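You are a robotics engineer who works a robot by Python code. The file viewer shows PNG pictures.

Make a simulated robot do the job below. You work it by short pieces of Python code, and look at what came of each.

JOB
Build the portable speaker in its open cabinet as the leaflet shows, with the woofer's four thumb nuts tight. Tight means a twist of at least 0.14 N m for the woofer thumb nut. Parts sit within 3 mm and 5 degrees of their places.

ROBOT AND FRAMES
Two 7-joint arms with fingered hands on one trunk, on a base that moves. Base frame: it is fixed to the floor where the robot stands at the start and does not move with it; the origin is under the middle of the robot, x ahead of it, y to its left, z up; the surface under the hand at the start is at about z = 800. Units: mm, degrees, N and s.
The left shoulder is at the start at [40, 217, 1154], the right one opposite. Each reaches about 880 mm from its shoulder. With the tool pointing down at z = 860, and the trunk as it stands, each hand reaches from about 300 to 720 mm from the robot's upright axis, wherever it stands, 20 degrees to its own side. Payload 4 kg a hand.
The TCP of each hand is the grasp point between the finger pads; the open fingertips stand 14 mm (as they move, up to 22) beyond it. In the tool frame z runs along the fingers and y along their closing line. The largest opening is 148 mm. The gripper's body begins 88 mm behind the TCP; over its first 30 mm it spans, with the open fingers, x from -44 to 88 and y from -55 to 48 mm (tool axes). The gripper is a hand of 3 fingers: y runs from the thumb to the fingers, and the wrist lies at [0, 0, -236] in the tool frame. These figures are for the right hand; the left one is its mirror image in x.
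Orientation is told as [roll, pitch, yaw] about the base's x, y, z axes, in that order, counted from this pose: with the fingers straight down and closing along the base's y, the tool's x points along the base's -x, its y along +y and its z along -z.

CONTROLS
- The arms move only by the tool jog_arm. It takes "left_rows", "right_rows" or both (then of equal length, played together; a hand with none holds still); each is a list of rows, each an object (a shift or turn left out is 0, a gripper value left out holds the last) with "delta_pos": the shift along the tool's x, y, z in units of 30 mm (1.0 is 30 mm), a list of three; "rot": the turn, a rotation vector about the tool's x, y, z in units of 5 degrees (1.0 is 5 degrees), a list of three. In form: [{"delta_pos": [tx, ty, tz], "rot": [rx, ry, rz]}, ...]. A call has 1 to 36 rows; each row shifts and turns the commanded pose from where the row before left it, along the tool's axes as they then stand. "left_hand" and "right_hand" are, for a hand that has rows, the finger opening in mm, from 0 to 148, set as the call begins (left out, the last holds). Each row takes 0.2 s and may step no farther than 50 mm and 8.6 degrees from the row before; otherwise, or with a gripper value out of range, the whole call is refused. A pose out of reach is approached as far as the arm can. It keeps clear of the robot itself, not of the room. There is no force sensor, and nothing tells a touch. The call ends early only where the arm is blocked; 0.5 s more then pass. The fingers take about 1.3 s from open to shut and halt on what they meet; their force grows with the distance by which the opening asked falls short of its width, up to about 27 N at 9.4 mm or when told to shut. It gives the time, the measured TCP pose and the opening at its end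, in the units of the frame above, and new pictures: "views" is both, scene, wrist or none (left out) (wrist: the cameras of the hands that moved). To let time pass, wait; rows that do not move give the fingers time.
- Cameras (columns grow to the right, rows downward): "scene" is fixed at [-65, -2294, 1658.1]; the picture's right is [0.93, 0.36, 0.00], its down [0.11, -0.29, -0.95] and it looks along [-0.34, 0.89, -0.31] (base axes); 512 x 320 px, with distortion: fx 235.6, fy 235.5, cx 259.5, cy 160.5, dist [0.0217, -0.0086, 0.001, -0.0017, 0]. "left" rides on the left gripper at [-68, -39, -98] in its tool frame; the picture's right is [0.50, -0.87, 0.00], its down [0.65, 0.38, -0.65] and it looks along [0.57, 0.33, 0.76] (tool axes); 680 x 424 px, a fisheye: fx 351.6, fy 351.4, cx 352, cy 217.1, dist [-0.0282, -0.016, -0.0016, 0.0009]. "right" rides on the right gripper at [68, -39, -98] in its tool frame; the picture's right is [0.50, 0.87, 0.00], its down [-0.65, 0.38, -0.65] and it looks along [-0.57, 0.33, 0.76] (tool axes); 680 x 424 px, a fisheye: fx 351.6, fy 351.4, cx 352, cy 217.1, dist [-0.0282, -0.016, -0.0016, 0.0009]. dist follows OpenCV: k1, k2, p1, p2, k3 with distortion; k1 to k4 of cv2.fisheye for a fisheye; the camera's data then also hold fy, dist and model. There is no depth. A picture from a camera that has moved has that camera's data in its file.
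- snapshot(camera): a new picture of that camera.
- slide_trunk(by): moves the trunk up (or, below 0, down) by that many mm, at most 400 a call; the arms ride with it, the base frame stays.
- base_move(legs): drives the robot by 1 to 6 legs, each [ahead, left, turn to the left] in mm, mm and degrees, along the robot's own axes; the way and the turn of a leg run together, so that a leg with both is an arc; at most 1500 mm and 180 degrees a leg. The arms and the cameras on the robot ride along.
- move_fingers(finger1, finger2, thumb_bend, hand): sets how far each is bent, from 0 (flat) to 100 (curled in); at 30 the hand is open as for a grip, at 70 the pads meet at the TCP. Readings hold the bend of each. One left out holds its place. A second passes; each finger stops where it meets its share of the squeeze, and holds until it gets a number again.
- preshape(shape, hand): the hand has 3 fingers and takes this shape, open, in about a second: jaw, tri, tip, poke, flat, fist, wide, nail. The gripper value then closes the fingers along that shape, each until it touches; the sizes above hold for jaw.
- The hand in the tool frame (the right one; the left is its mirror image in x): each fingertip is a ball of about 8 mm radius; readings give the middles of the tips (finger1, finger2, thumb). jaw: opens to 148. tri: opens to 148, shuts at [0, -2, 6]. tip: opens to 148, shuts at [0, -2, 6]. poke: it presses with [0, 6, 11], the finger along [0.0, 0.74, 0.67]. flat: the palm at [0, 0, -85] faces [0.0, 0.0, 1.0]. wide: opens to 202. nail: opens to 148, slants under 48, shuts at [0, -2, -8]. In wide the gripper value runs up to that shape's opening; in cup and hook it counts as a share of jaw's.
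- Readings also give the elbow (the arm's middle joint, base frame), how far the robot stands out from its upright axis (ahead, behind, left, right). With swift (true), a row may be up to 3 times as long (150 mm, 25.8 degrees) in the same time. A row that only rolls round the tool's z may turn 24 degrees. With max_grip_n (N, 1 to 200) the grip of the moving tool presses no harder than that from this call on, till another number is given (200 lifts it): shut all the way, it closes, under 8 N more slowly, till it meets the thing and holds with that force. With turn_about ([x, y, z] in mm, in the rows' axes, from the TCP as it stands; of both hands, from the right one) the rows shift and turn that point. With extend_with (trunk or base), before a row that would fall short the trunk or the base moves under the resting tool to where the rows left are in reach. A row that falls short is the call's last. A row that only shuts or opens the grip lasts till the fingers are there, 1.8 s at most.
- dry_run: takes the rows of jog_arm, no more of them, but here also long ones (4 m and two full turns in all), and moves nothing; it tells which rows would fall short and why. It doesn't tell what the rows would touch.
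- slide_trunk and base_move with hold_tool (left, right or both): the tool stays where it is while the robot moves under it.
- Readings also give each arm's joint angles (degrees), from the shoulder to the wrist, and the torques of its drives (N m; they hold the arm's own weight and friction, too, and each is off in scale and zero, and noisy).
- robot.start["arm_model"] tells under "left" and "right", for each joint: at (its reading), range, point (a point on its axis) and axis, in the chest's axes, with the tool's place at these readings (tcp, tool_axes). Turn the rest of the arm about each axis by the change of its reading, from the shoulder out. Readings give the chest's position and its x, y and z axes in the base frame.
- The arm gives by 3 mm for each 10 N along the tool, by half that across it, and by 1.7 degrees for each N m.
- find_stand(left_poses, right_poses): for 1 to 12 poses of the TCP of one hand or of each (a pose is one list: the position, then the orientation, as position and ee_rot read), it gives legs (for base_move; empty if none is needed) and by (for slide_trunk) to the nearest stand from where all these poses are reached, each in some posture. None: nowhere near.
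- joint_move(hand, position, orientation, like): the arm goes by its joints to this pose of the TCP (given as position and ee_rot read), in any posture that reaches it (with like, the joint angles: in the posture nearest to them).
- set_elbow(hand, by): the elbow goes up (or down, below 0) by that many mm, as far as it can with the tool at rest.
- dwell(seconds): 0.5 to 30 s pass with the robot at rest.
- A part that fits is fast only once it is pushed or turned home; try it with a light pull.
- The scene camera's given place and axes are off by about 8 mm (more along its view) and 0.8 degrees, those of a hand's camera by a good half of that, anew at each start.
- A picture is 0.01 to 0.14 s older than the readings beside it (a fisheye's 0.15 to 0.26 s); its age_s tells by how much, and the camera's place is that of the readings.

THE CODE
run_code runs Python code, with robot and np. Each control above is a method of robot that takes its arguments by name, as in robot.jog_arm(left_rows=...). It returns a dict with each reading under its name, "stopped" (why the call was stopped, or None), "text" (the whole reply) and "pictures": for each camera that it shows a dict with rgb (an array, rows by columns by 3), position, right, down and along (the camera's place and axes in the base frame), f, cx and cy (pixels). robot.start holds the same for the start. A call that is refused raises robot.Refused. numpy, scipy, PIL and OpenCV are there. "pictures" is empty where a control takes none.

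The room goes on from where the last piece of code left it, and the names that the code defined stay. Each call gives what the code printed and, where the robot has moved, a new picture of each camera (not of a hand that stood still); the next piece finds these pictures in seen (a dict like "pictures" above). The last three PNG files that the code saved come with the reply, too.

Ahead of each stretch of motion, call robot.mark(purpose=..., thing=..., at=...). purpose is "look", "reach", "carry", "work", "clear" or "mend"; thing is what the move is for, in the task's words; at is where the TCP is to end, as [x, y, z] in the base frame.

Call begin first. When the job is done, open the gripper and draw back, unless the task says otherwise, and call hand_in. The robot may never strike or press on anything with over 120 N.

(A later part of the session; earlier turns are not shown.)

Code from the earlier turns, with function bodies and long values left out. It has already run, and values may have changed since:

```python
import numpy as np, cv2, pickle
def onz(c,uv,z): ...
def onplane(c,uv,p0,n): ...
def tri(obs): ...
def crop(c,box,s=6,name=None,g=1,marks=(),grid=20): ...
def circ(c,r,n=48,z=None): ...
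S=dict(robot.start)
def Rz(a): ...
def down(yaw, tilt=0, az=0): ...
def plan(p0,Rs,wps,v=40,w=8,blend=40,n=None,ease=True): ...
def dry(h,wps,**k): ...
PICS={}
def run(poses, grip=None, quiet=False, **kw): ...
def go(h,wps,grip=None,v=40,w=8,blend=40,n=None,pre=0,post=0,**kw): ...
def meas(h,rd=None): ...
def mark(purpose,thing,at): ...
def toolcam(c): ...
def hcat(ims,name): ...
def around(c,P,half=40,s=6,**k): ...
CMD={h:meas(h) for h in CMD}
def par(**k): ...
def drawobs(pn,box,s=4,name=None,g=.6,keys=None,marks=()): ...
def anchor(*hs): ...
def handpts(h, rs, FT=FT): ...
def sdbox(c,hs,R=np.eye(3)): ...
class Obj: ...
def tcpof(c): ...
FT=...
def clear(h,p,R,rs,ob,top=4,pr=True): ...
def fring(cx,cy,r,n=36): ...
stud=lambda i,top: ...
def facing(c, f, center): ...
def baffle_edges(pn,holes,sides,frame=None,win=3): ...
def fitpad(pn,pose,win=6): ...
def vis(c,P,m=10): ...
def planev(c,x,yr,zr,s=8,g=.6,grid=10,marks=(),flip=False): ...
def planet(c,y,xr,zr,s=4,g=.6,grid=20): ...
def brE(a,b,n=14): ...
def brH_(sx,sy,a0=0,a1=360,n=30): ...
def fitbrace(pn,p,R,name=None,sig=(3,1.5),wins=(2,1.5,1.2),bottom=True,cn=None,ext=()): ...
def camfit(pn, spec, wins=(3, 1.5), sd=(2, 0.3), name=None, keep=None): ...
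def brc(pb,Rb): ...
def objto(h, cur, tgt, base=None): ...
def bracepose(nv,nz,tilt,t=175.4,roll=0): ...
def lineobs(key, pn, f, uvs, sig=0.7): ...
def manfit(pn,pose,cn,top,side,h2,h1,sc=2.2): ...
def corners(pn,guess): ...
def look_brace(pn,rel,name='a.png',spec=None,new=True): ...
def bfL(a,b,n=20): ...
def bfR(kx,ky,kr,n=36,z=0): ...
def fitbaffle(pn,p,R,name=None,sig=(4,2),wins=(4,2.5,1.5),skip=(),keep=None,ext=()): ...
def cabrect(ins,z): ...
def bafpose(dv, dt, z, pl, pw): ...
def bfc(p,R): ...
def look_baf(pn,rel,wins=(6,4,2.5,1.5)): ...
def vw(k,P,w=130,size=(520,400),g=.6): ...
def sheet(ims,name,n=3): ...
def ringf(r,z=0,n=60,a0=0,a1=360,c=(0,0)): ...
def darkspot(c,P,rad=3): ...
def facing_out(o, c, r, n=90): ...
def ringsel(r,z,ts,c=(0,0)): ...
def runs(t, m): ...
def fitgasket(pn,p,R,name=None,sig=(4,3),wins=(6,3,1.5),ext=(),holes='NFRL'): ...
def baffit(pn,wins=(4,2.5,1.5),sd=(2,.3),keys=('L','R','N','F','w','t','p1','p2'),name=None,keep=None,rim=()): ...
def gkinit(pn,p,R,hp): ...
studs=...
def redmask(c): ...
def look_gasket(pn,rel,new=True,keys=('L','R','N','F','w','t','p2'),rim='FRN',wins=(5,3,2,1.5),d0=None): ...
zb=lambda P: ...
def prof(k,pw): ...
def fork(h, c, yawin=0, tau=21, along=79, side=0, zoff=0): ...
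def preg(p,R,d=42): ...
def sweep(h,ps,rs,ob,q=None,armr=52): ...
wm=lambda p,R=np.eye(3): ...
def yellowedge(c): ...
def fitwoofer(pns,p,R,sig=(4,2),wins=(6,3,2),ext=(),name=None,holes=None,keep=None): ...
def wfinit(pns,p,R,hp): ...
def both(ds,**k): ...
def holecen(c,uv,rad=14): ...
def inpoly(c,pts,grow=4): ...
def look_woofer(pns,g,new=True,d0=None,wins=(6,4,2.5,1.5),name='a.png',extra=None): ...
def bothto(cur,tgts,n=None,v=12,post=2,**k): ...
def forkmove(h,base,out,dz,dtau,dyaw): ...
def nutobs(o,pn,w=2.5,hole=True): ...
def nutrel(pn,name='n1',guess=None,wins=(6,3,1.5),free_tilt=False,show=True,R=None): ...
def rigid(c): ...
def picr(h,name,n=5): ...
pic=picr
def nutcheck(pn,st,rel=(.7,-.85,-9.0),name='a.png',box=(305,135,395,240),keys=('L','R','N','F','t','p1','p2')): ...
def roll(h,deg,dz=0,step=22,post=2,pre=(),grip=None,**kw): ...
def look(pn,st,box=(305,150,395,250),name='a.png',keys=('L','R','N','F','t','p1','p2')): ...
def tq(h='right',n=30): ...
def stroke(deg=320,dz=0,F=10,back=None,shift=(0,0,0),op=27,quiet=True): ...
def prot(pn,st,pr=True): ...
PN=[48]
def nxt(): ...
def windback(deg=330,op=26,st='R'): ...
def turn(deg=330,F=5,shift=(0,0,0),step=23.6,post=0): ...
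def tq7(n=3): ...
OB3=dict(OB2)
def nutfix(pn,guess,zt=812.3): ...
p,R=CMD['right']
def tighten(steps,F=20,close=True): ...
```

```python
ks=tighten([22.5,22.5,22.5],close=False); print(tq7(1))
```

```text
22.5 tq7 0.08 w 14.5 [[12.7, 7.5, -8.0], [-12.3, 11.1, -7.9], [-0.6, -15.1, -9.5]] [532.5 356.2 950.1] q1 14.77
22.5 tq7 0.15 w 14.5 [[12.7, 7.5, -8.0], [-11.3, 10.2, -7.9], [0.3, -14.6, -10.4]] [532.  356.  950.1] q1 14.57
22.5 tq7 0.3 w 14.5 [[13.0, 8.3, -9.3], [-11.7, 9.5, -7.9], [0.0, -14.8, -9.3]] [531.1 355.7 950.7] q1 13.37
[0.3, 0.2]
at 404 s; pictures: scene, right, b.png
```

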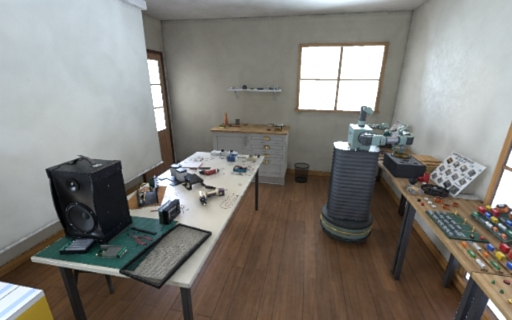

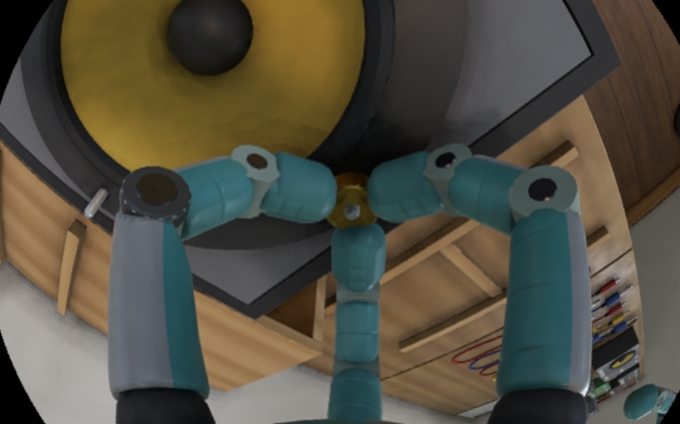

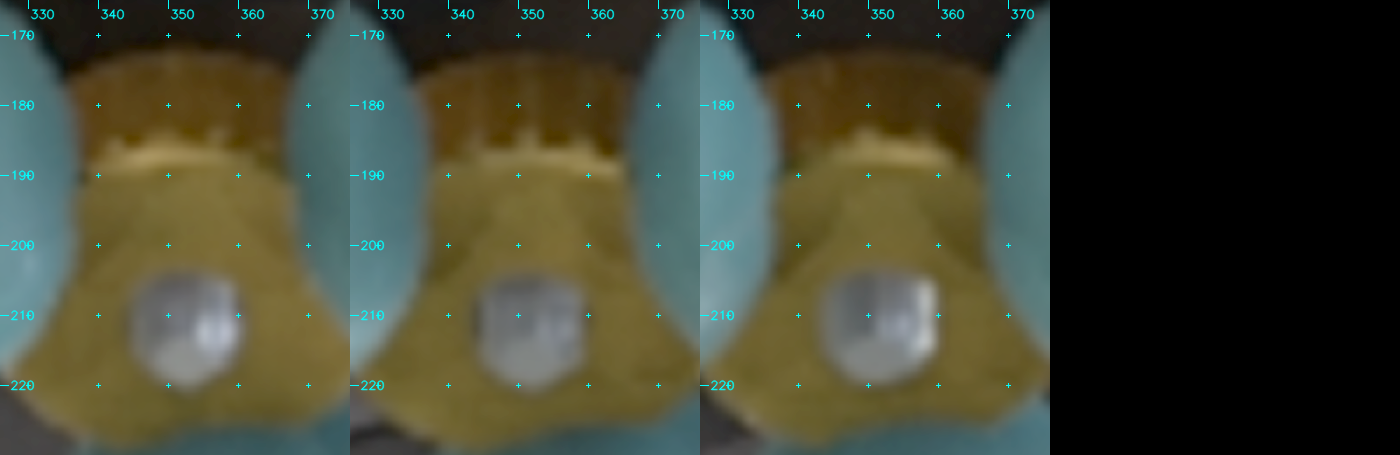

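```python
k0=ks[-1]; ks=tighten([22.5,7.5],close=False); print(tq7(1))
sheet([crop(PICS[k],(326,165,376,230),9,g=.6,grid=10) for k in [k0]+ks],'b.png',3)
for k in ks: prot(k,'L')
```

```text
22.5 tq7 0.42 w 15.0 [[11.7, 8.9, -9.0], [-12.1, 7.5, -7.6], [0.0, -14.8, -9.3]] [531.5 356.  950.9] q1 12.58
7.5 tq7 0.41 w 15.1 [[12.0, 10.5, -8.0], [-12.3, 8.1, -9.4], [0.1, -16.0, -8.9]] [530.4 357.4 951.1] q1 12.61
[0.41, 0.26]
r84 stand-out 3.43 stud in tool [0.1 0.3] W off [-0.1  0.3]
r85 stand-out 3.86 stud in tool [0.7 0.1] W off [-0.7  0.2]
at 407 s; pictures: scene, right, b.png
```

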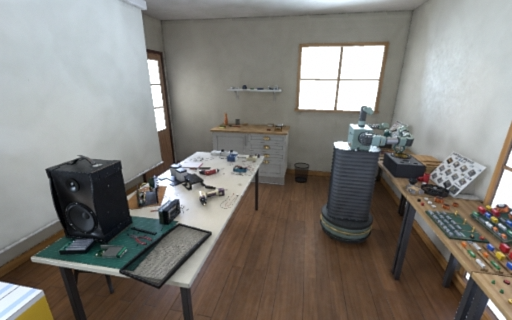

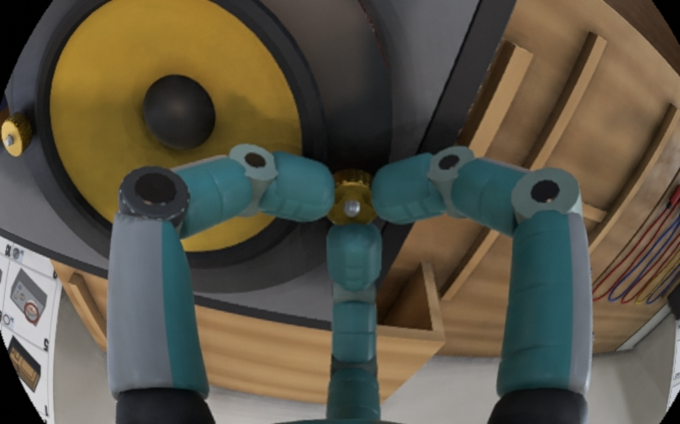

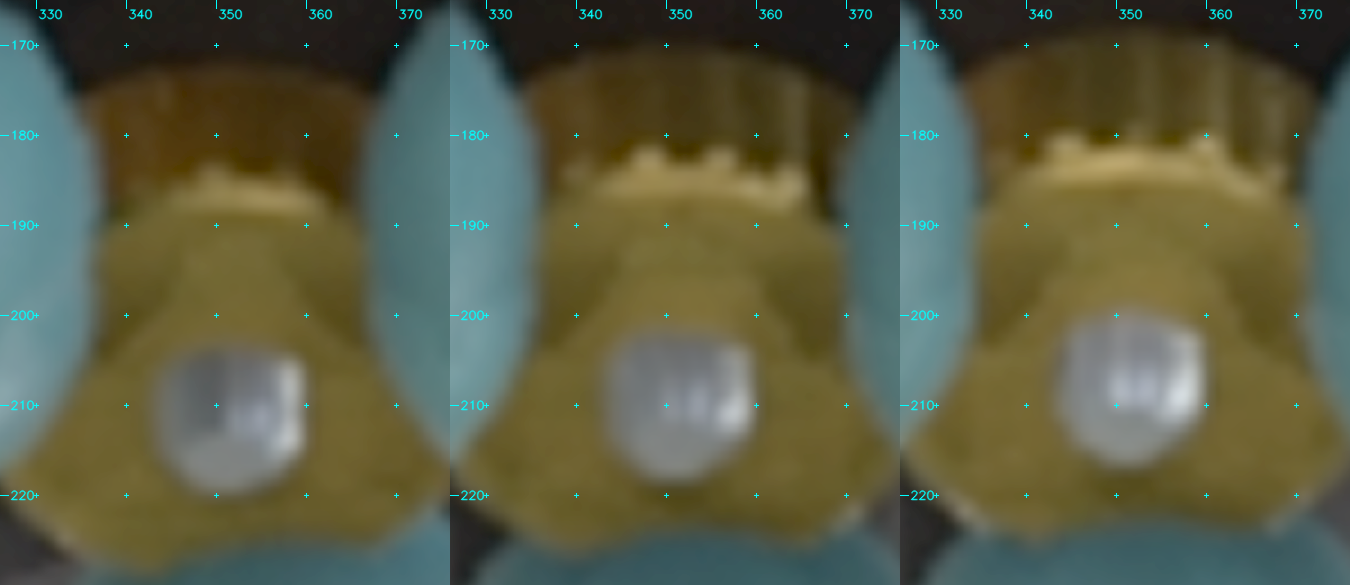

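```python
ims=[vw(k,np.array([455,-290,825.]),110,(690,500)) for k in('r66','r68','r11','r15')]
sheet(ims,'a.png',2)
hcat([crop(PICS['r68'],(230,260,450,424),3.5,g=.7),crop(PICS['r32'],(320,160,460,290),4.5,g=.7)],'b.png')
around(PICS['r85'],studs['R']+[0,0,17],26,16,g=.6,name='c.png',marks=[circ(studs['R']+[0,0,9.7],9.5),circ(studs['R']+[0,0,22.4],9.5)]);
```

```text
at 407 s; pictures: a.png, b.png, c.png
```

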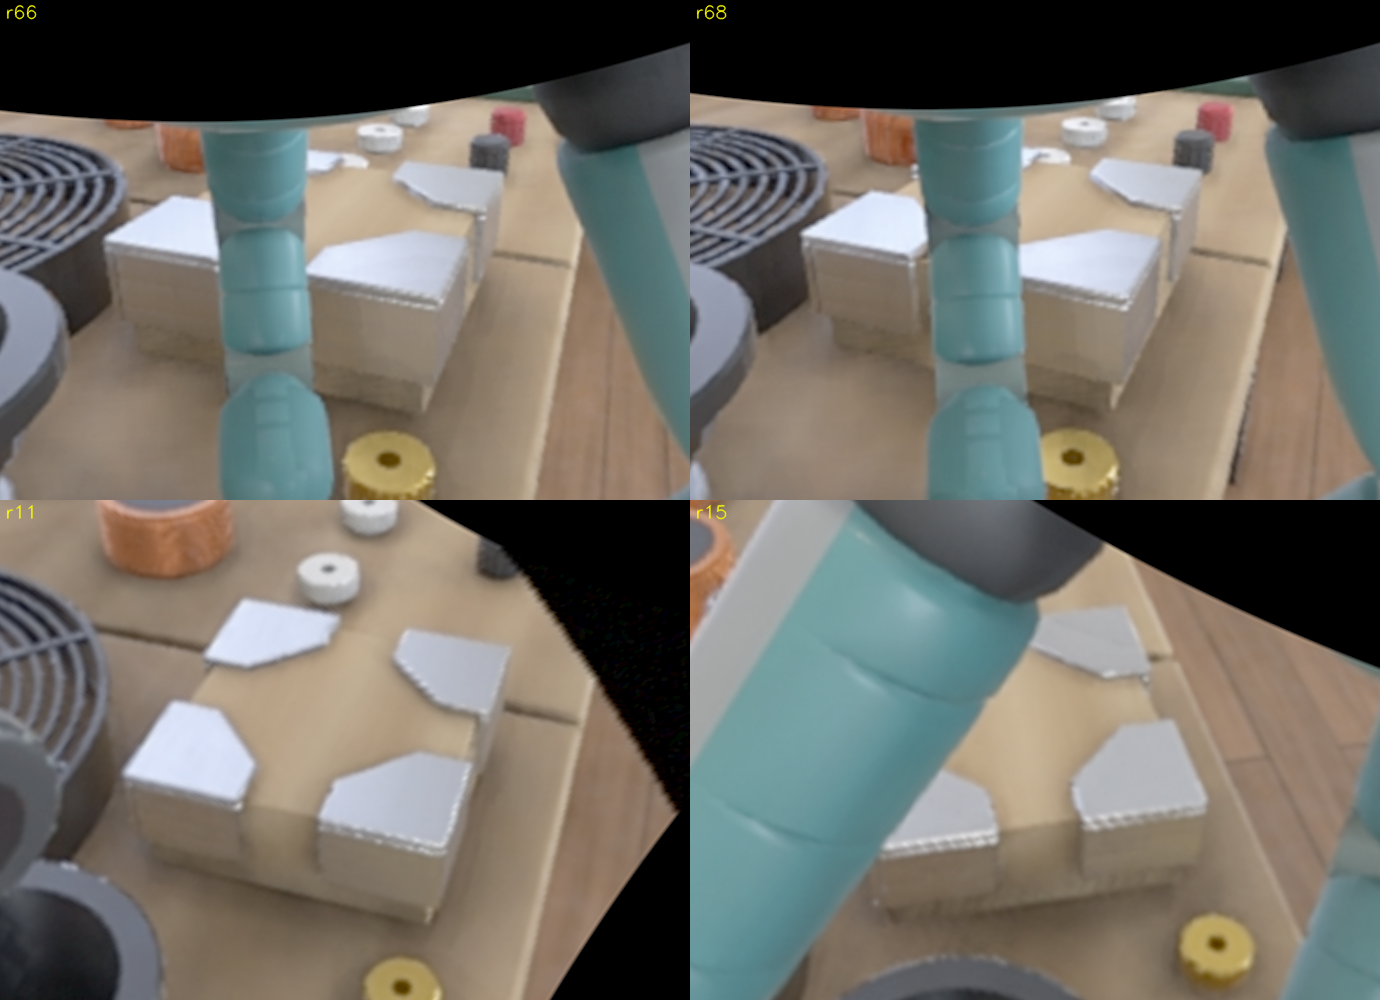

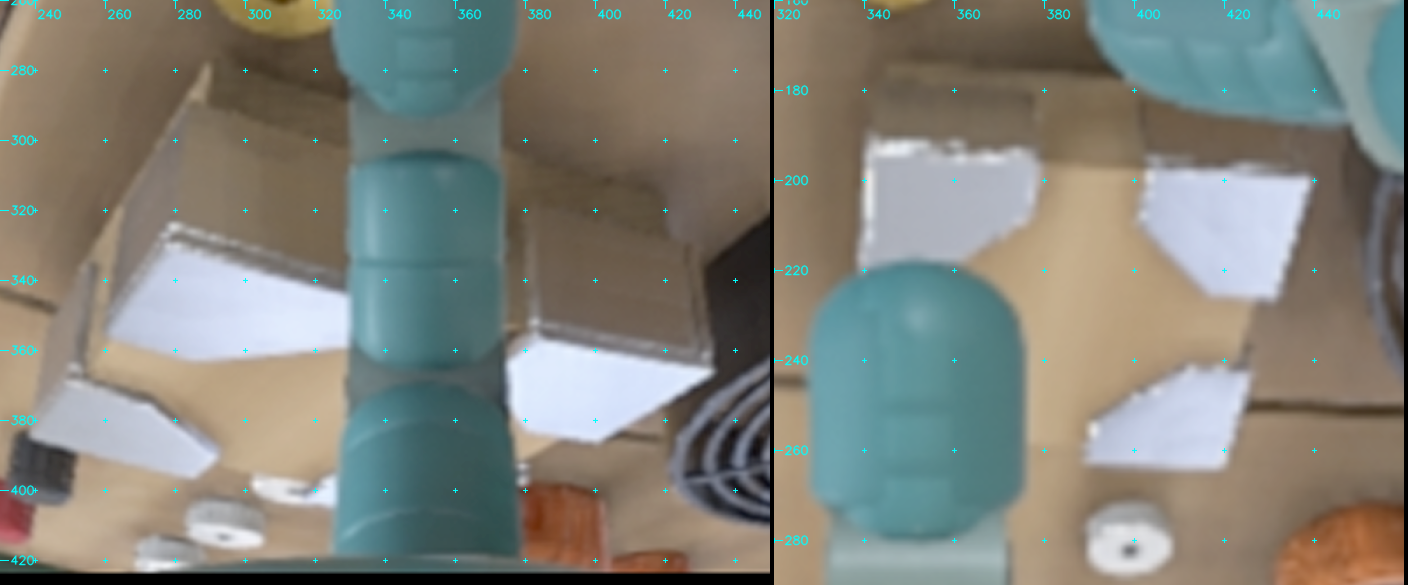

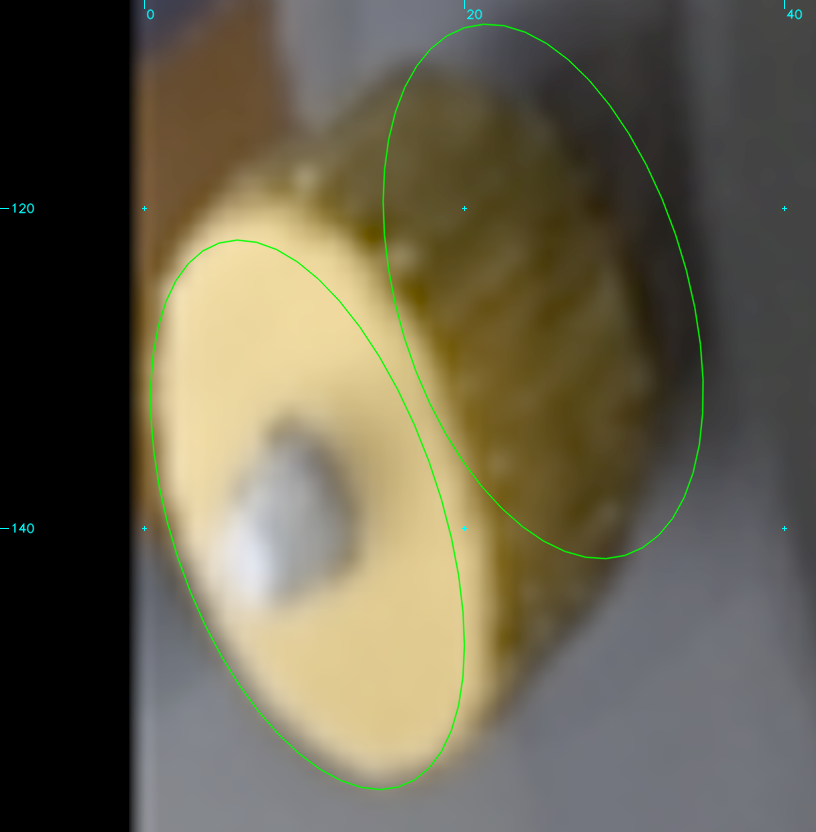

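```python
A_,e=tri([(PICS['r68'],(279,327)),(PICS['r32'],(340.5,192))]); print(A_.round(1),e)
B_,e=tri([(PICS['r68'],(433,365)),(PICS['r32'],(439,198))]); print(B_.round(1),e)
z=(A_[2]+B_[2])/2
print(onz(PICS['r68'],(238,385),z).round(1),onz(PICS['r32'],(421,263),z).round(1))
OB3['block']=sdbox([(A_[0]+B_[0])/2,(A_[1]+B_[1])/2-45,(803+z)/2],[45,45,(z-803)/2])
# nail-shape finger model: radius of tip -> tip z, distal joint, knuckle
FN=np.array([[14,-8.8,33,-19,55,-42],[23.5,-8,41,-19,61,-44],[32,-8,48,-20,66,-45]])
for yaw in(195,205,215,225):
    print(yaw,end=' '); clear('right',[416.3,-217.1,803],down(yaw),(23.5,)*3,{k:OB3[k] for k in('block','tweeter')},FT=FN) if False else None
    P,Rr,Lb=handpts('right',(23.5,)*3,FN); X=np.array([416.3,-217.1,803])+P@down(yaw).T
    print([(k,round(float((OB3[k](X)-Rr).min()),1)) for k in('block','tweeter')])
```

```text
[ 412.7 -242.6  840.5] [-0.5  0.1  0.9 -0.4]
[ 507.8 -244.5  840.2] [ 0.8 -0.5 -1.1  1.1]
[ 413.  -342.   840.3] [ 510.2 -339.   840.3]
195 [('block', 1.5), ('tweeter', 28.5)]
205 [('block', 6.4), ('tweeter', 18.0)]
215 [('block', 2.2), ('tweeter', 8.1)]
225 [('block', -2.4), ('tweeter', -0.3)]
at 407 s; pictures: none, as the robot has not moved
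```

```python
def pins(pn,L,off=(9.5,11)):
    t=toolcam(PICS[pn]); out=[]
    for fname,uvs in L.items():
        d={'f1':np.array([.866,.5,0]),'th':np.array([0,-1.,0])}[fname]; n=np.cross([0,0,1.],d); n*=np.sign(n@t['position'])
        for uv,o in zip(uvs,off):
            X=onplane(t,uv,n*o,n); out.append((fname,round(X@d,1),round(X[2],1)))
    return out
print(pins('r66',{'f1':[(468,150),(567,186)],'th':[(233,149),(135,186)]}))
print(pins('r68',{'f1':[(447,157),(545,187)],'th':[(255,158),(156,187)]}))
print(pins('r46',{'f1':[(448,147),(524,192)],'th':[(271,164),(175,192)]}))
```

```text
[('f1', np.float64(43.5), np.float64(-18.4)), ('f1', np.float64(60.0), np.float64(-47.8)), ('th', np.float64(43.5), np.float64(-16.6)), ('th', np.float64(59.9), np.float64(-46.6))]
[('f1', np.float64(37.2), np.float64(-17.2)), ('f1', np.float64(55.4), np.float64(-45.3)), ('th', np.float64(36.5), np.float64(-16.4)), ('th', np.float64(55.4), np.float64(-44.2))]
[('f1', np.float64(38.6), np.float64(-12.7)), ('f1', np.float64(50.6), np.float64(-44.1)), ('th', np.float64(31.5), np.float64(-16.0)), ('th', np.float64(50.8), np.float64(-43.2))]
at 407 s; pictures: none, as the robot has not moved
```

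```python
FN=np.array([[15.8,-8.5,37,-17,55.4,-45],[23,-8,43.5,-17.5,60,-47],[32,-8,52,-18,65,-49]])
OB3['block']=sdbox([461,-292,821.6],[48.5,48.8,18.7],Rz(-.3))
def clr(h,p,R,rs,ob,FTx=None):
    P,Rr,Lb=handpts(h,rs,FT if FTx is None else FTx); X=np.array(p)+P@R.T; out=[]
    for k,f in ob.items():
        d=f(X)-Rr; i=d.argmin(); out.append((round(float(d[i]),1),k,Lb[i]))
    return sorted(out)
for yaw in(190,195,200,205,210):
    print(yaw,clr('right',[416.3,-217.1,803],down(yaw),(22,)*3,{k:OB3[k] for k in('block','tweeter')},FN),clr('right',[412,-212,824],down(yaw),(22,)*3,{k:OB3[k] for k in('block',)},FN))
o=Obj('n3',[416.3,-217.1,812.3],np.eye(3),sig=(3,.01)); par(n3_z=(812.3,.3))
for w_ in(5,2.5,1.5):
    for pn in('r66','r67','r32'): nutobs(o,pn,w_)
    o.fit()
print(o.pose()[0])
```

```text
190 [(-2.5, 'block', 'f11'), (33.8, 'tweeter', 'f11')] [(7.1, 'block', 'f10')]
195 [(1.9, 'block', 'f11'), (28.6, 'tweeter', 'f11')] [(10.7, 'block', 'f10')]
200 [(5.9, 'block', 'f20'), (23.5, 'tweeter', 'f11')] [(12.4, 'block', 'f20')]
205 [(4.0, 'block', 'f20'), (18.4, 'tweeter', 'f11')] [(10.1, 'block', 'f20')]
210 [(1.7, 'block', 'f20'), (13.6, 'tweeter', 'f11')] [(7.8, 'block', 'f20')]
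[ 416.13559913 -216.64378496  811.84127169]
at 407 s; pictures: none, as the robot has not moved
```

```python
mark('clear','woofer thumb nut',(530,350,1000))
r=run({'right':[CMD['right']]*2},{'right':29},quiet=True)
anchor('right'); p,R=CMD['right']
mark('reach','woofer thumb nut',(416.1,-216.8,803))
w=[(p+[0,0,50],down(5)),(np.array([470,90,1005]),down(110)),(np.array([405,-190,965]),down(195)),(np.array([407,-205,875]),down(200))]
sweep('right',plan(*CMD['right'],w,v=42,w=14,blend=50),(23,23,23),OB3);
ps=plan(*CMD['right'],w,v=42,w=14,blend=50); ps+=plan(*ps[-1],[(np.array([410,-212,824]),None)],v=18); ps+=[ps[-1]]*2
print(len(ps))
r=run({'right':ps},swift=True)
pn=nxt(); c=pic('right',pn); d=nutfix(pn,[416.1,-216.8,812.3]); drawobs(pn,(300,130,400,230),7,name='a.png',g=.7);
```

```text
right ikerr 0 [(-0.3, 'woof', 'th0'), (9.9, 'gask', 'th0'), (12.3, 'stL', 'f20'), (12.7, 'cab', 'th0'), (32.6, 'block', 'f20')] q end [ 106.4   85.6 -115.4  124.1 -124.    98.1 -101.8]
27
right [ 413.5 -211.5  823.2] [  -0.2   -0.1 -159.8] err [ 3.5  0.5 -0.8] [0.2 0.2 0.2] w 29.0 bend [67.0, 67.0, 56.0] tips [[19.0, 12.4, -8.0], [-18.9, 10.7, -8.4], [0.5, -22.2, -7.8]] 
  q [96.4, 83.7, -116.0, 120.4, -124.5, 86.2, -97.6] tq [4.22, -2.59, 6.13, 1.89, -0.02, -0.15, -0.06]
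clock 414.4 chest [  82.4  226.  1151.5]
nut [ 416.8 -218.   812.7] minus tcp [  3.7  -5.3 -10.7]
at 414 s; pictures: scene, right, a.png
```

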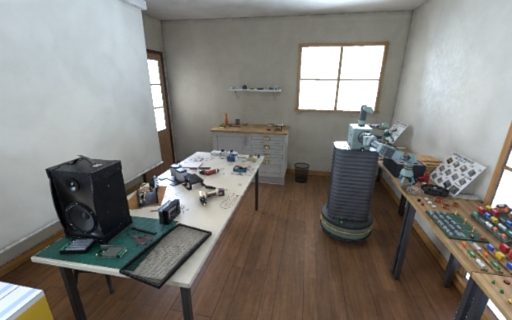

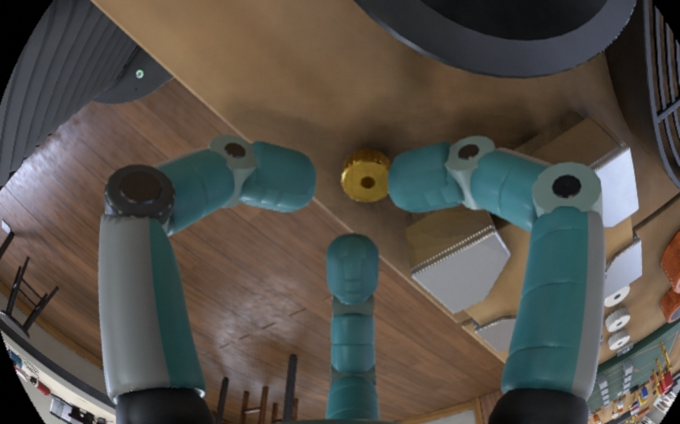

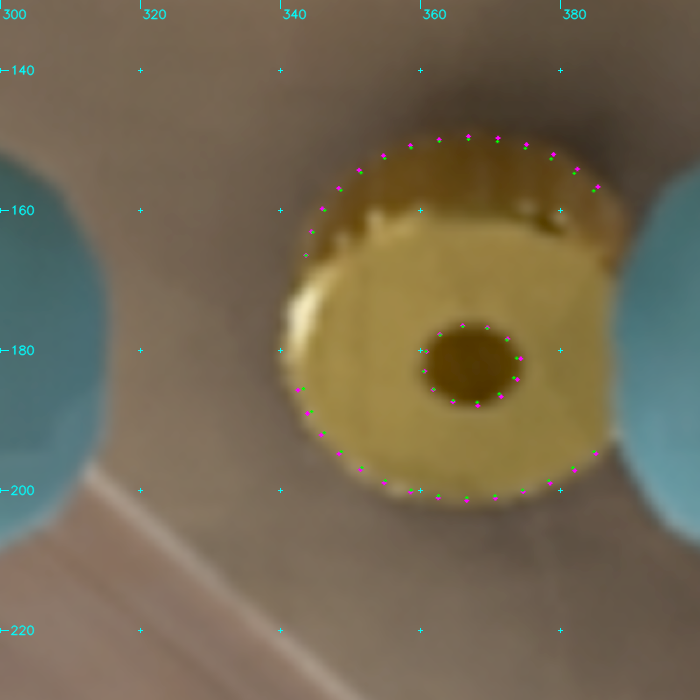

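```python
p,R=CMD['right']
r=go('right',[(p+[3.6,-4,-7],None),(p+[3.6,-4,-21.8],None)],v=7,post=2)
pn=nxt(); c=pic('right',pn); d=nutfix(pn,[416.8,-218,812.3]); drawobs(pn,(300,160,400,260),7,name='a.png',g=.7);
```

```text
right [ 414.2 -216.3  800.9] [  -0.2   -0.1 -159.8] err [ 0.6 -0.3 -1.3] [0.2 0.2 0.2] w 29.0 bend [67.0, 67.0, 56.0] tips [[19.0, 12.4, -8.0], [-18.9, 10.7, -8.4], [0.5, -22.2, -7.8]] 
  q [93.2, 82.8, -116.9, 118.3, -124.5, 81.6, -96.4] tq [4.48, -0.31, 6.03, 1.35, -0.09, -0.18, -0.01]
clock 416.1 chest [  82.4  226.  1151.5]
nut [ 417.  -217.1  812.7] minus tcp [ 2.9 -0.5 12.2]
at 416 s; pictures: scene, right, a.png
```

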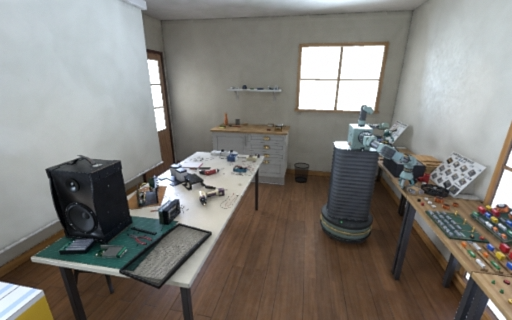

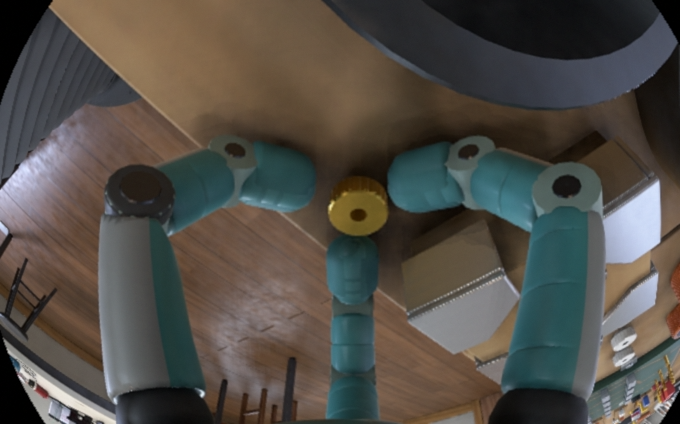

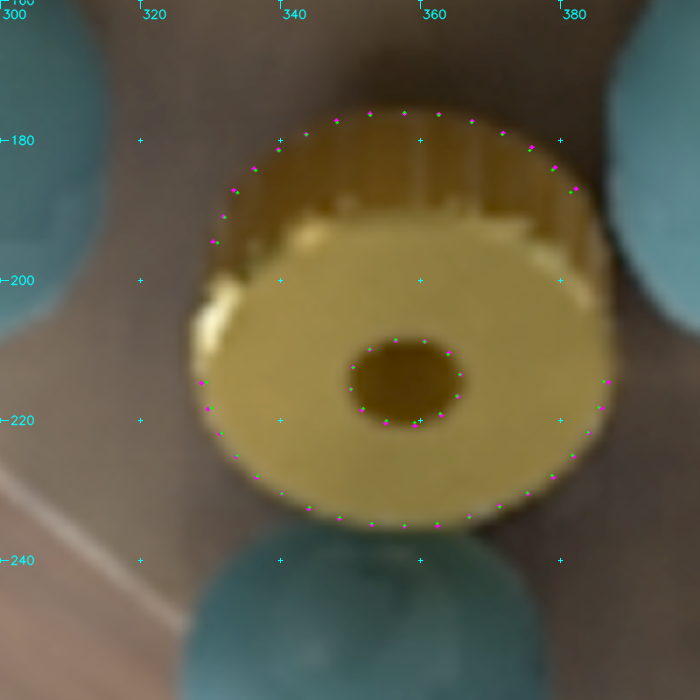

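```python
p,R=CMD['right']
r=run({'right':[(p+[1.5,0,0],R)]},quiet=True)
r=run({'right':[CMD['right']]},{'right':0},max_grip_n=5)
mark('carry','woofer thumb nut',(611.3,274.5,952))
p,R=CMD['right']
r=run({'right':[(p+[-z*.1,z*.1,z],R) for z in(8,16,24,32,32)]})
pn=nxt(); c=pic('right',pn); p,R=tcpof(c)
o,rel=nutrel(pn,guess=p+R@[0,0,-10],wins=(5,2,1.5)); drawobs(pn,(300,160,400,260),7,name='a.png',g=.7);
```

```text
right [ 417.5 -215.2  801.1] [  -0.2   -0.1 -159.8] err [ 2.4  0.8 -1.1] [0.2 0.2 0.2] w 17.4 bend [72.0, 71.0, 59.0] tips [[13.3, 6.8, -9.4], [-13.8, 7.8, -9.4], [-0.6, -16.1, -9.3]] 
  q [93.1, 82.3, -116.8, 117.8, -124.3, 81.5, -96.4] tq [4.79, -1.33, 6.15, 1.75, -0.13, -0.1, 0.01]
clock 418.1 chest [  82.5  225.9 1151.5]
right [ 413.9 -212.9  832.2] [  -0.2   -0.1 -159.8] err [ 2.  -0.1 -2. ] [0.2 0.2 0.2] w 17.2 bend [72.0, 71.0, 59.0] tips [[13.3, 6.8, -9.4], [-13.8, 7.8, -9.4], [-0.6, -16.1, -9.3]] 
  q [96.6, 84.2, -114.2, 120.5, -124.4, 88.5, -99.2] tq [5.06, -1.48, 6.12, 1.59, 0.04, -0.06, 0.0]
clock 419.5 chest [  82.3  226.  1151.5]
nut W [ 414.  -212.4  845.9] [-0.  0.  0.] tool [  0.9  -0.6 -14.3]
at 419 s; pictures: scene, right, a.png
```

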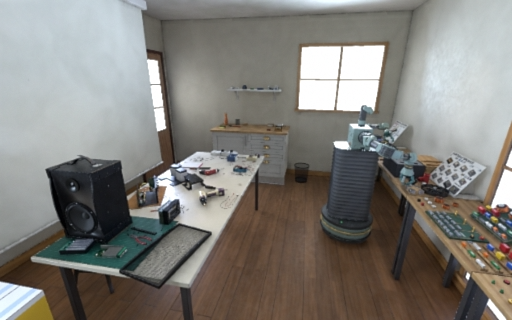

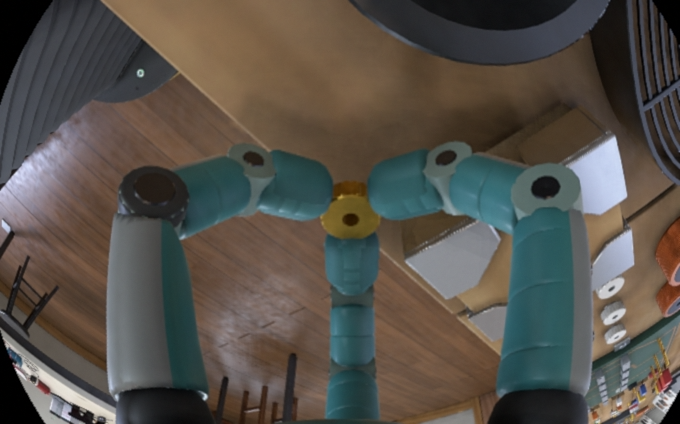

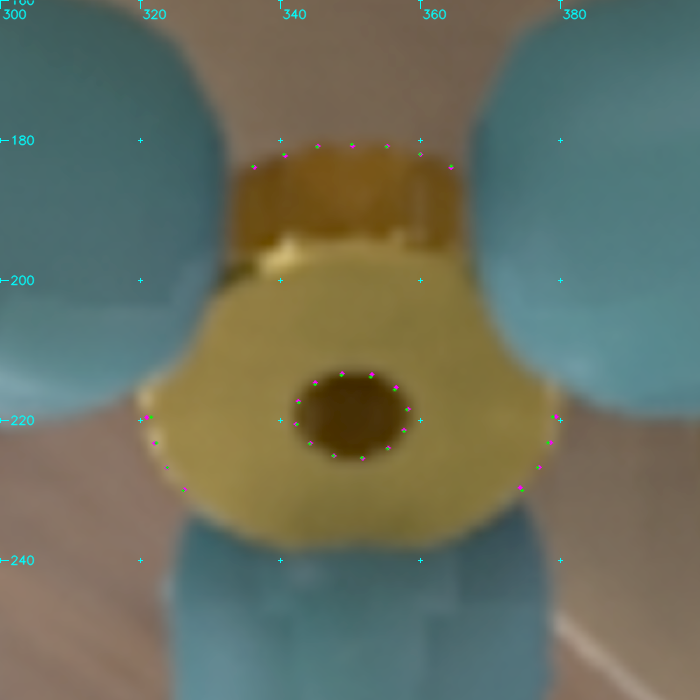

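```python
mark('carry','woofer thumb nut',(449.5,275.1,950))
anchor('right')
w=[(np.array([410,-170,985]),down(215)),(np.array([445,250,1003]),down(312)),(np.array([449.0,275.1,968]),down(320))]
dry('right',w); sweep('right',plan(*CMD['right'],w,v=40,blend=60),(17,17,17),OB3);
r=go('right',w,v=40,blend=60,post=2)
REL=(.2,-.2,-13.5)
pn=nxt(); nutcheck(pn,'N',rel=REL,box=(305,135,395,240));
```

```text
20 rows: every row is in reach
right fingertips at the last pose, as now bent (base frame): [[389.0, 359.0, 977.0], [412.0, 346.0, 977.0], [388.0, 332.0, 977.0]]
right ikerr 0 [(5.7, 'woof', 'f10'), (6.3, 'stN', 'f20'), (13.0, 'block', 'f20'), (15.9, 'gask', 'f10'), (18.7, 'cab', 'f10')] q end [ 105.1    5.7  -97.1  108.6 -106.3   96.  -158.5]
right [447.7 275.5 968.5] [ -0.   -0.3 -40. ] err [-1.3  0.4  0.5] [-0.2 -0.2  0. ] w 17.2 bend [71.0, 72.0, 59.0] tips [[13.9, 6.7, -9.5], [-13.8, 7.8, -9.4], [-0.6, -16.1, -9.3]] 
  q [108.0, 5.8, -98.9, 110.1, -103.3, 92.8, -156.7] tq [13.03, 1.61, 6.9, -0.88, 0.0, -0.09, 0.0]
clock 424.9 chest [  83.5  229.3 1148.8]

r89 [ 0.04  0.28 -0.73 -0.04 -0.03  0.16]; 
rms 0.34 bad: []
tcp [449.03 276.92 967.16] [  0.   -0.3 -39.8] | nut size-based [ -0.96   1.84 980.36] tool [  0.4  -0.3 -13.2] | held [ -1.22   1.89 980.66]
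at 425 s; pictures: scene, right, a.png
```

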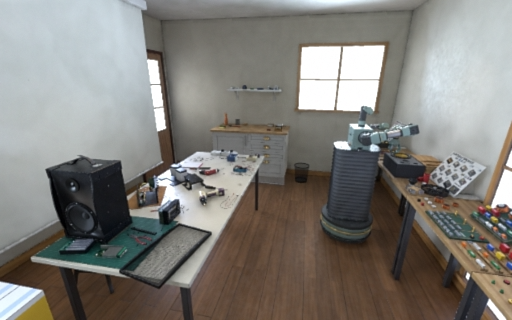

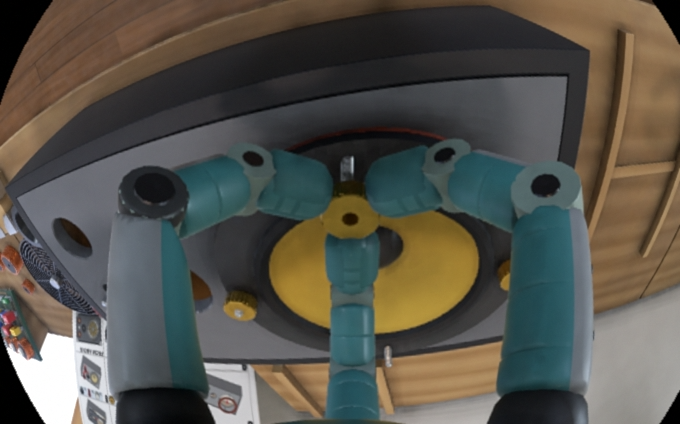

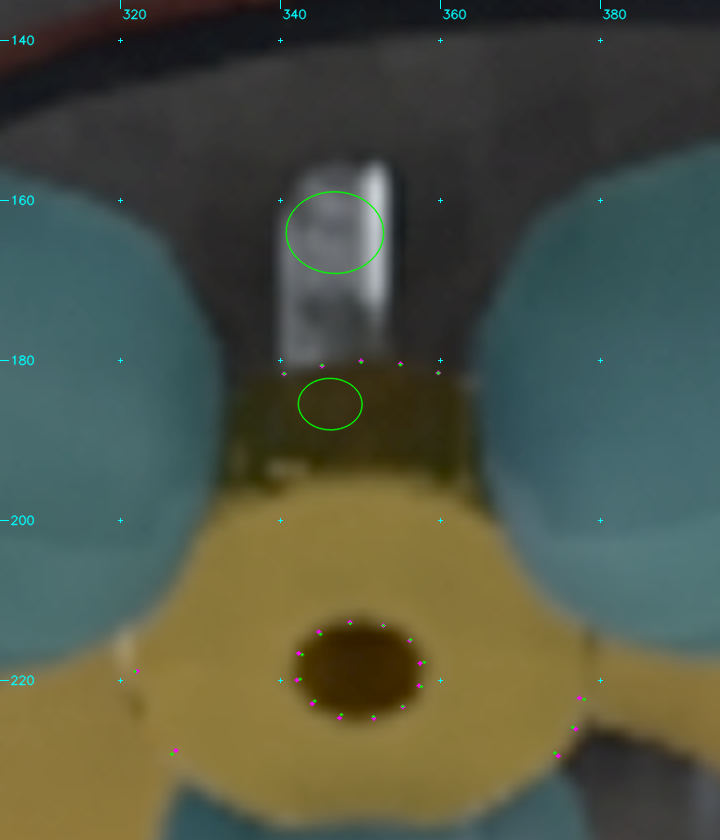

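```python
p,R=CMD['right']
r=go('right',[(p+[0,-1.9,-8],None)],v=5,post=2)
pn=nxt(); nutcheck(pn,'N',rel=REL,box=(305,135,395,240));
```

```text
right [448.7 273.9 959.4] [  0.1  -0.3 -39.9] err [-0.3  0.7 -0.6] [-0.1 -0.3  0.1] w 17.6 bend [71.0, 71.0, 58.0] tips [[13.8, 5.8, -9.1], [-13.8, 7.8, -9.4], [-0.1, -16.7, -9.0]] 
  q [107.2, 6.2, -99.5, 111.0, -104.2, 92.1, -155.9] tq [12.34, 1.71, 6.38, -0.87, -0.07, -0.11, 0.09]
clock 426.2 chest [  83.5  229.2 1148.8]

r90 [-0.76 -0.1  -0.13 -0.09 -0.1   0.12]; 
rms 0.4 bad: []
tcp [448.2  272.93 959.64] [  0.1  -0.4 -39.8] | nut size-based [ -2.18  -2.29 972.88] tool [  0.5  -0.7 -13.2] | held [ -2.4   -2.25 973.14]
at 426 s; pictures: scene, right, a.png
```

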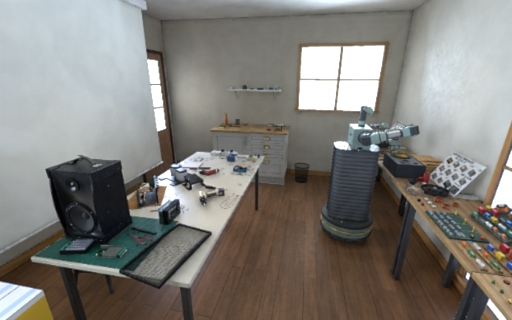

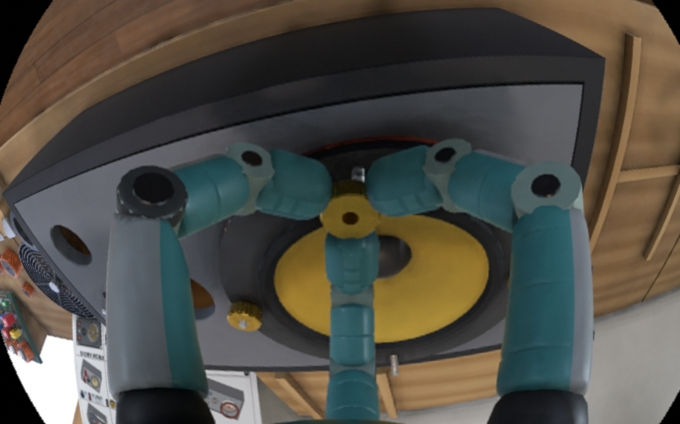

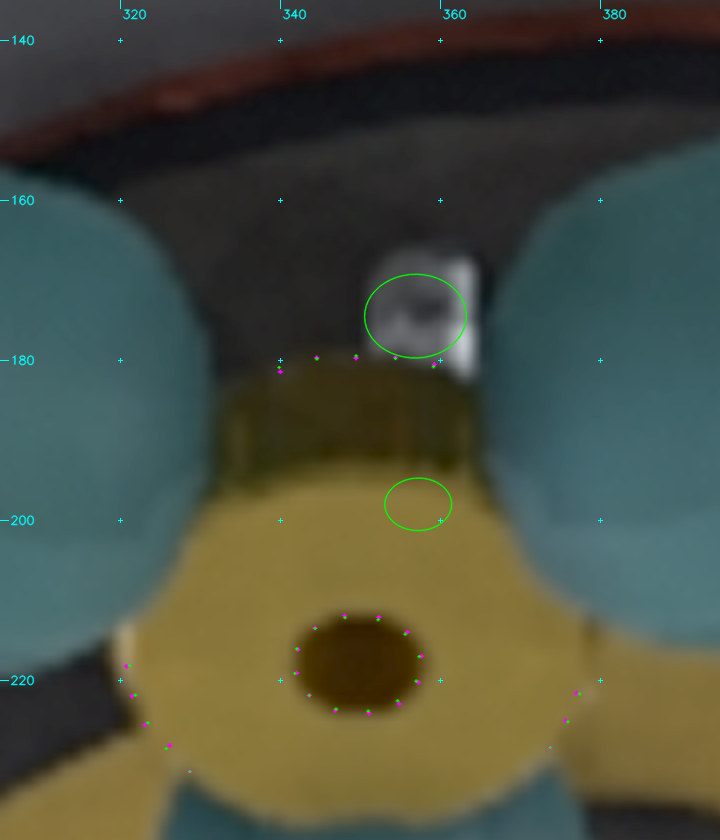

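```python
p,R=CMD['right']
r=run({'right':[(p+[1.4,1.9,-.5],R)]*4})
pn=nxt(); nutcheck(pn,'N',rel=REL,box=(305,135,395,240));
```

```text
right [448.5 274.6 959. ] [ -0.   -0.3 -40. ] err [-1.9 -0.5 -0.5] [-0.2 -0.2  0. ] w 17.6 bend [71.0, 71.0, 58.0] tips [[13.4, 6.7, -9.8], [-14.0, 6.5, -9.9], [-0.1, -16.7, -9.0]] 
  q [107.2, 5.9, -99.6, 110.5, -104.2, 92.1, -156.0] tq [12.69, 0.91, 6.3, -0.32, -0.13, -0.12, 0.0]
clock 427.1 chest [  83.5  229.2 1148.8]

r91 [ 0.15  0.89 -0.44 -0.07 -0.06  0.08]; 
rms 0.38 bad: []
tcp [449.27 274.78 959.04] [  0.   -0.4 -39.9] | nut size-based [ -0.9   -0.62 972.48] tool [  0.3  -0.7 -13.4] | held [ -0.95  -0.61 972.54]
at 427 s; pictures: scene, a.png
```

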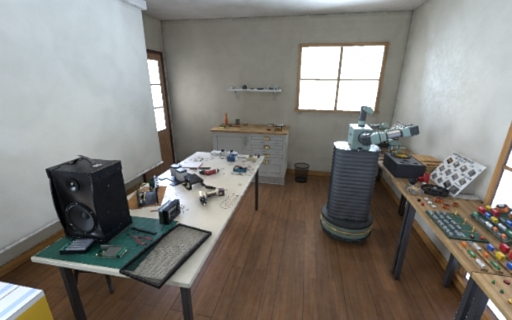

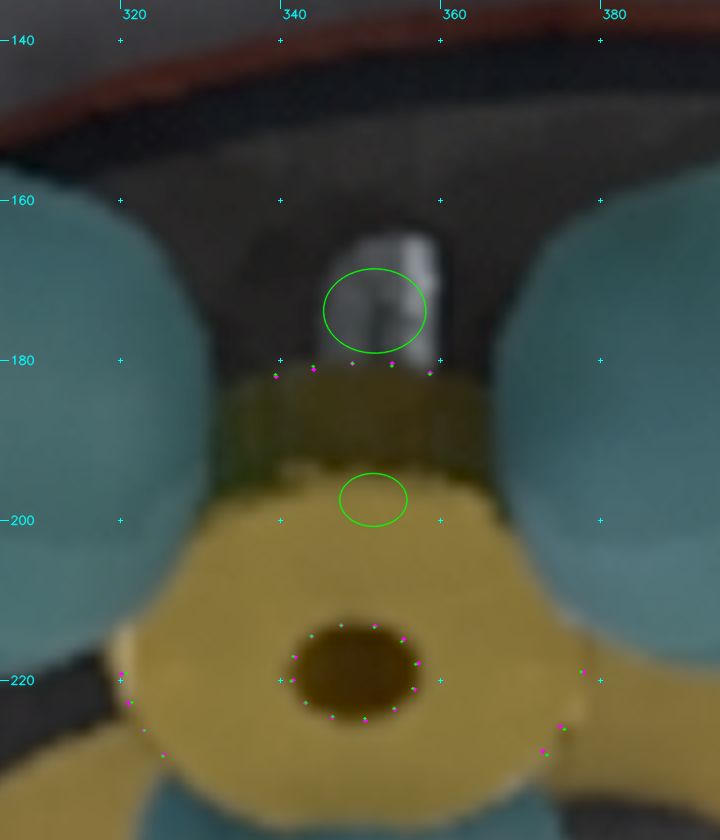

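```python
p,R=CMD['right']
r=run({'right':[(p+[0,.7,-z],R) for z in(1.5,3.5,5.5,7.5,10,10,10)]})
pn=nxt(); nutcheck(pn,'N',rel=REL,box=(305,145,395,250));
```

```text
right [449.8 277.  949.3] [ -0.   -0.3 -40. ] err [-0.6  1.2 -0.2] [-0.2 -0.2  0. ] w 16.4 bend [71.0, 71.0, 59.0] tips [[13.4, 6.7, -9.8], [-14.0, 6.5, -9.9], [-0.5, -17.1, -7.4]] 
  q [106.2, 5.5, -100.4, 110.4, -105.1, 91.3, -155.4] tq [12.76, 0.72, 6.5, -0.81, -0.39, -0.31, -0.03]
clock 428.6 chest [  83.3  229.1 1148.8]

r92 [ 0.51  0.58  0.28 -0.12 -0.1   0.12]; 
rms 0.34 bad: [(('cft', 'r92'), 0.8)]
tcp [449.68 276.07 949.25] [  0.   -0.4 -39.9] | nut size-based [ -1.55   0.75 963.24] tool [  1.1  -1.3 -14. ] | held [ -1.12   0.66 962.74]
at 429 s; pictures: scene, right, a.png
```

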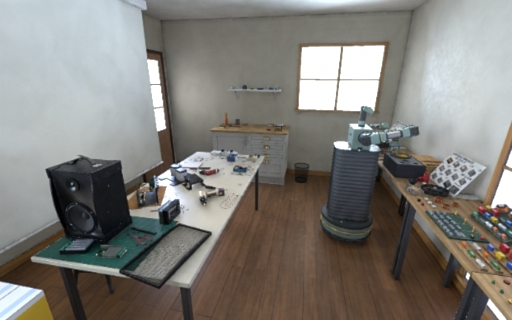

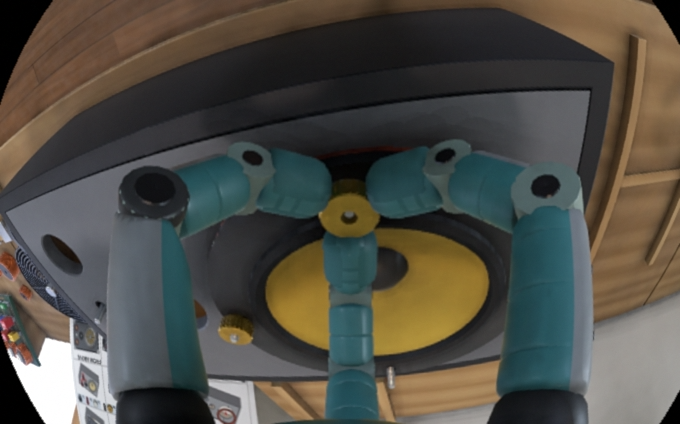

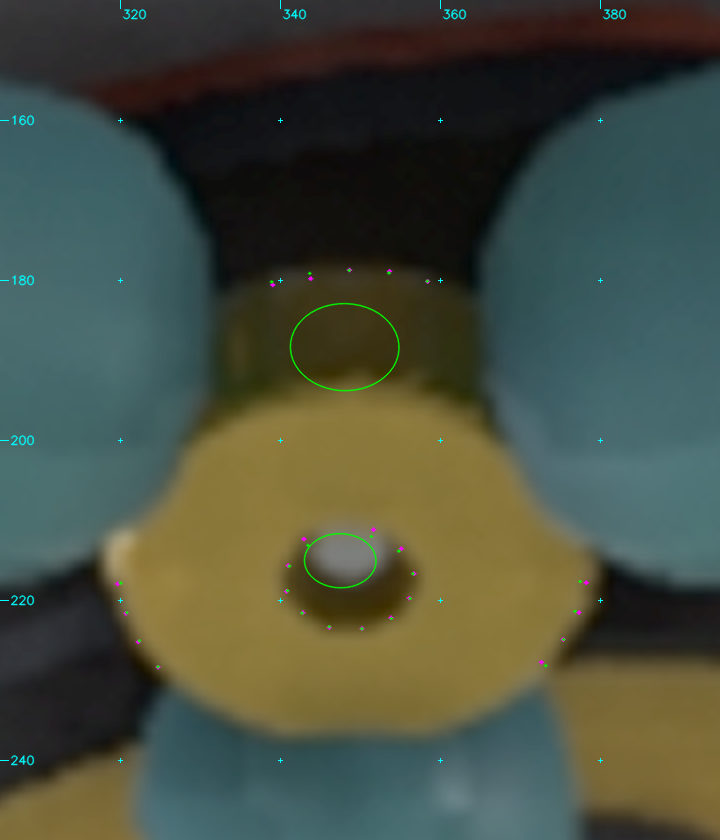

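```python
mark('work','woofer thumb nut',(449.5,275.1,949))
p,R=CMD['right']
r=run({'right':[(p,R),(p,R),(p+[0,-.5,.8],R),(p+[0,-.5,.8],R),(p+[0,-.5,.8],R)]},{'right':26})
pn=nxt(); pic('right',pn); prot(pn,'N'); crop(PICS[pn],(305,150,395,250),8,name='a.png',g=.6);
```

```text
right [449.3 275.9 951.1] [  0.1  -0.3 -40. ] err [-1.1  0.6  0.8] [-0.1 -0.3  0. ] w 26.0 bend [68.0, 68.0, 56.0] tips [[18.2, 11.9, -7.8], [-18.4, 10.4, -7.1], [0.3, -22.5, -8.2]] 
  q [106.3, 5.7, -100.3, 110.7, -105.0, 91.3, -155.4] tq [13.53, 1.83, 6.38, -0.41, 0.02, -0.04, -0.07]
clock 430.4 chest [  83.4  229.2 1148.8]
r93 stand-out -0.01 stud in tool [-0.1  0.2] W off [0.1 0.1]
at 430 s; pictures: scene, right, a.png
```

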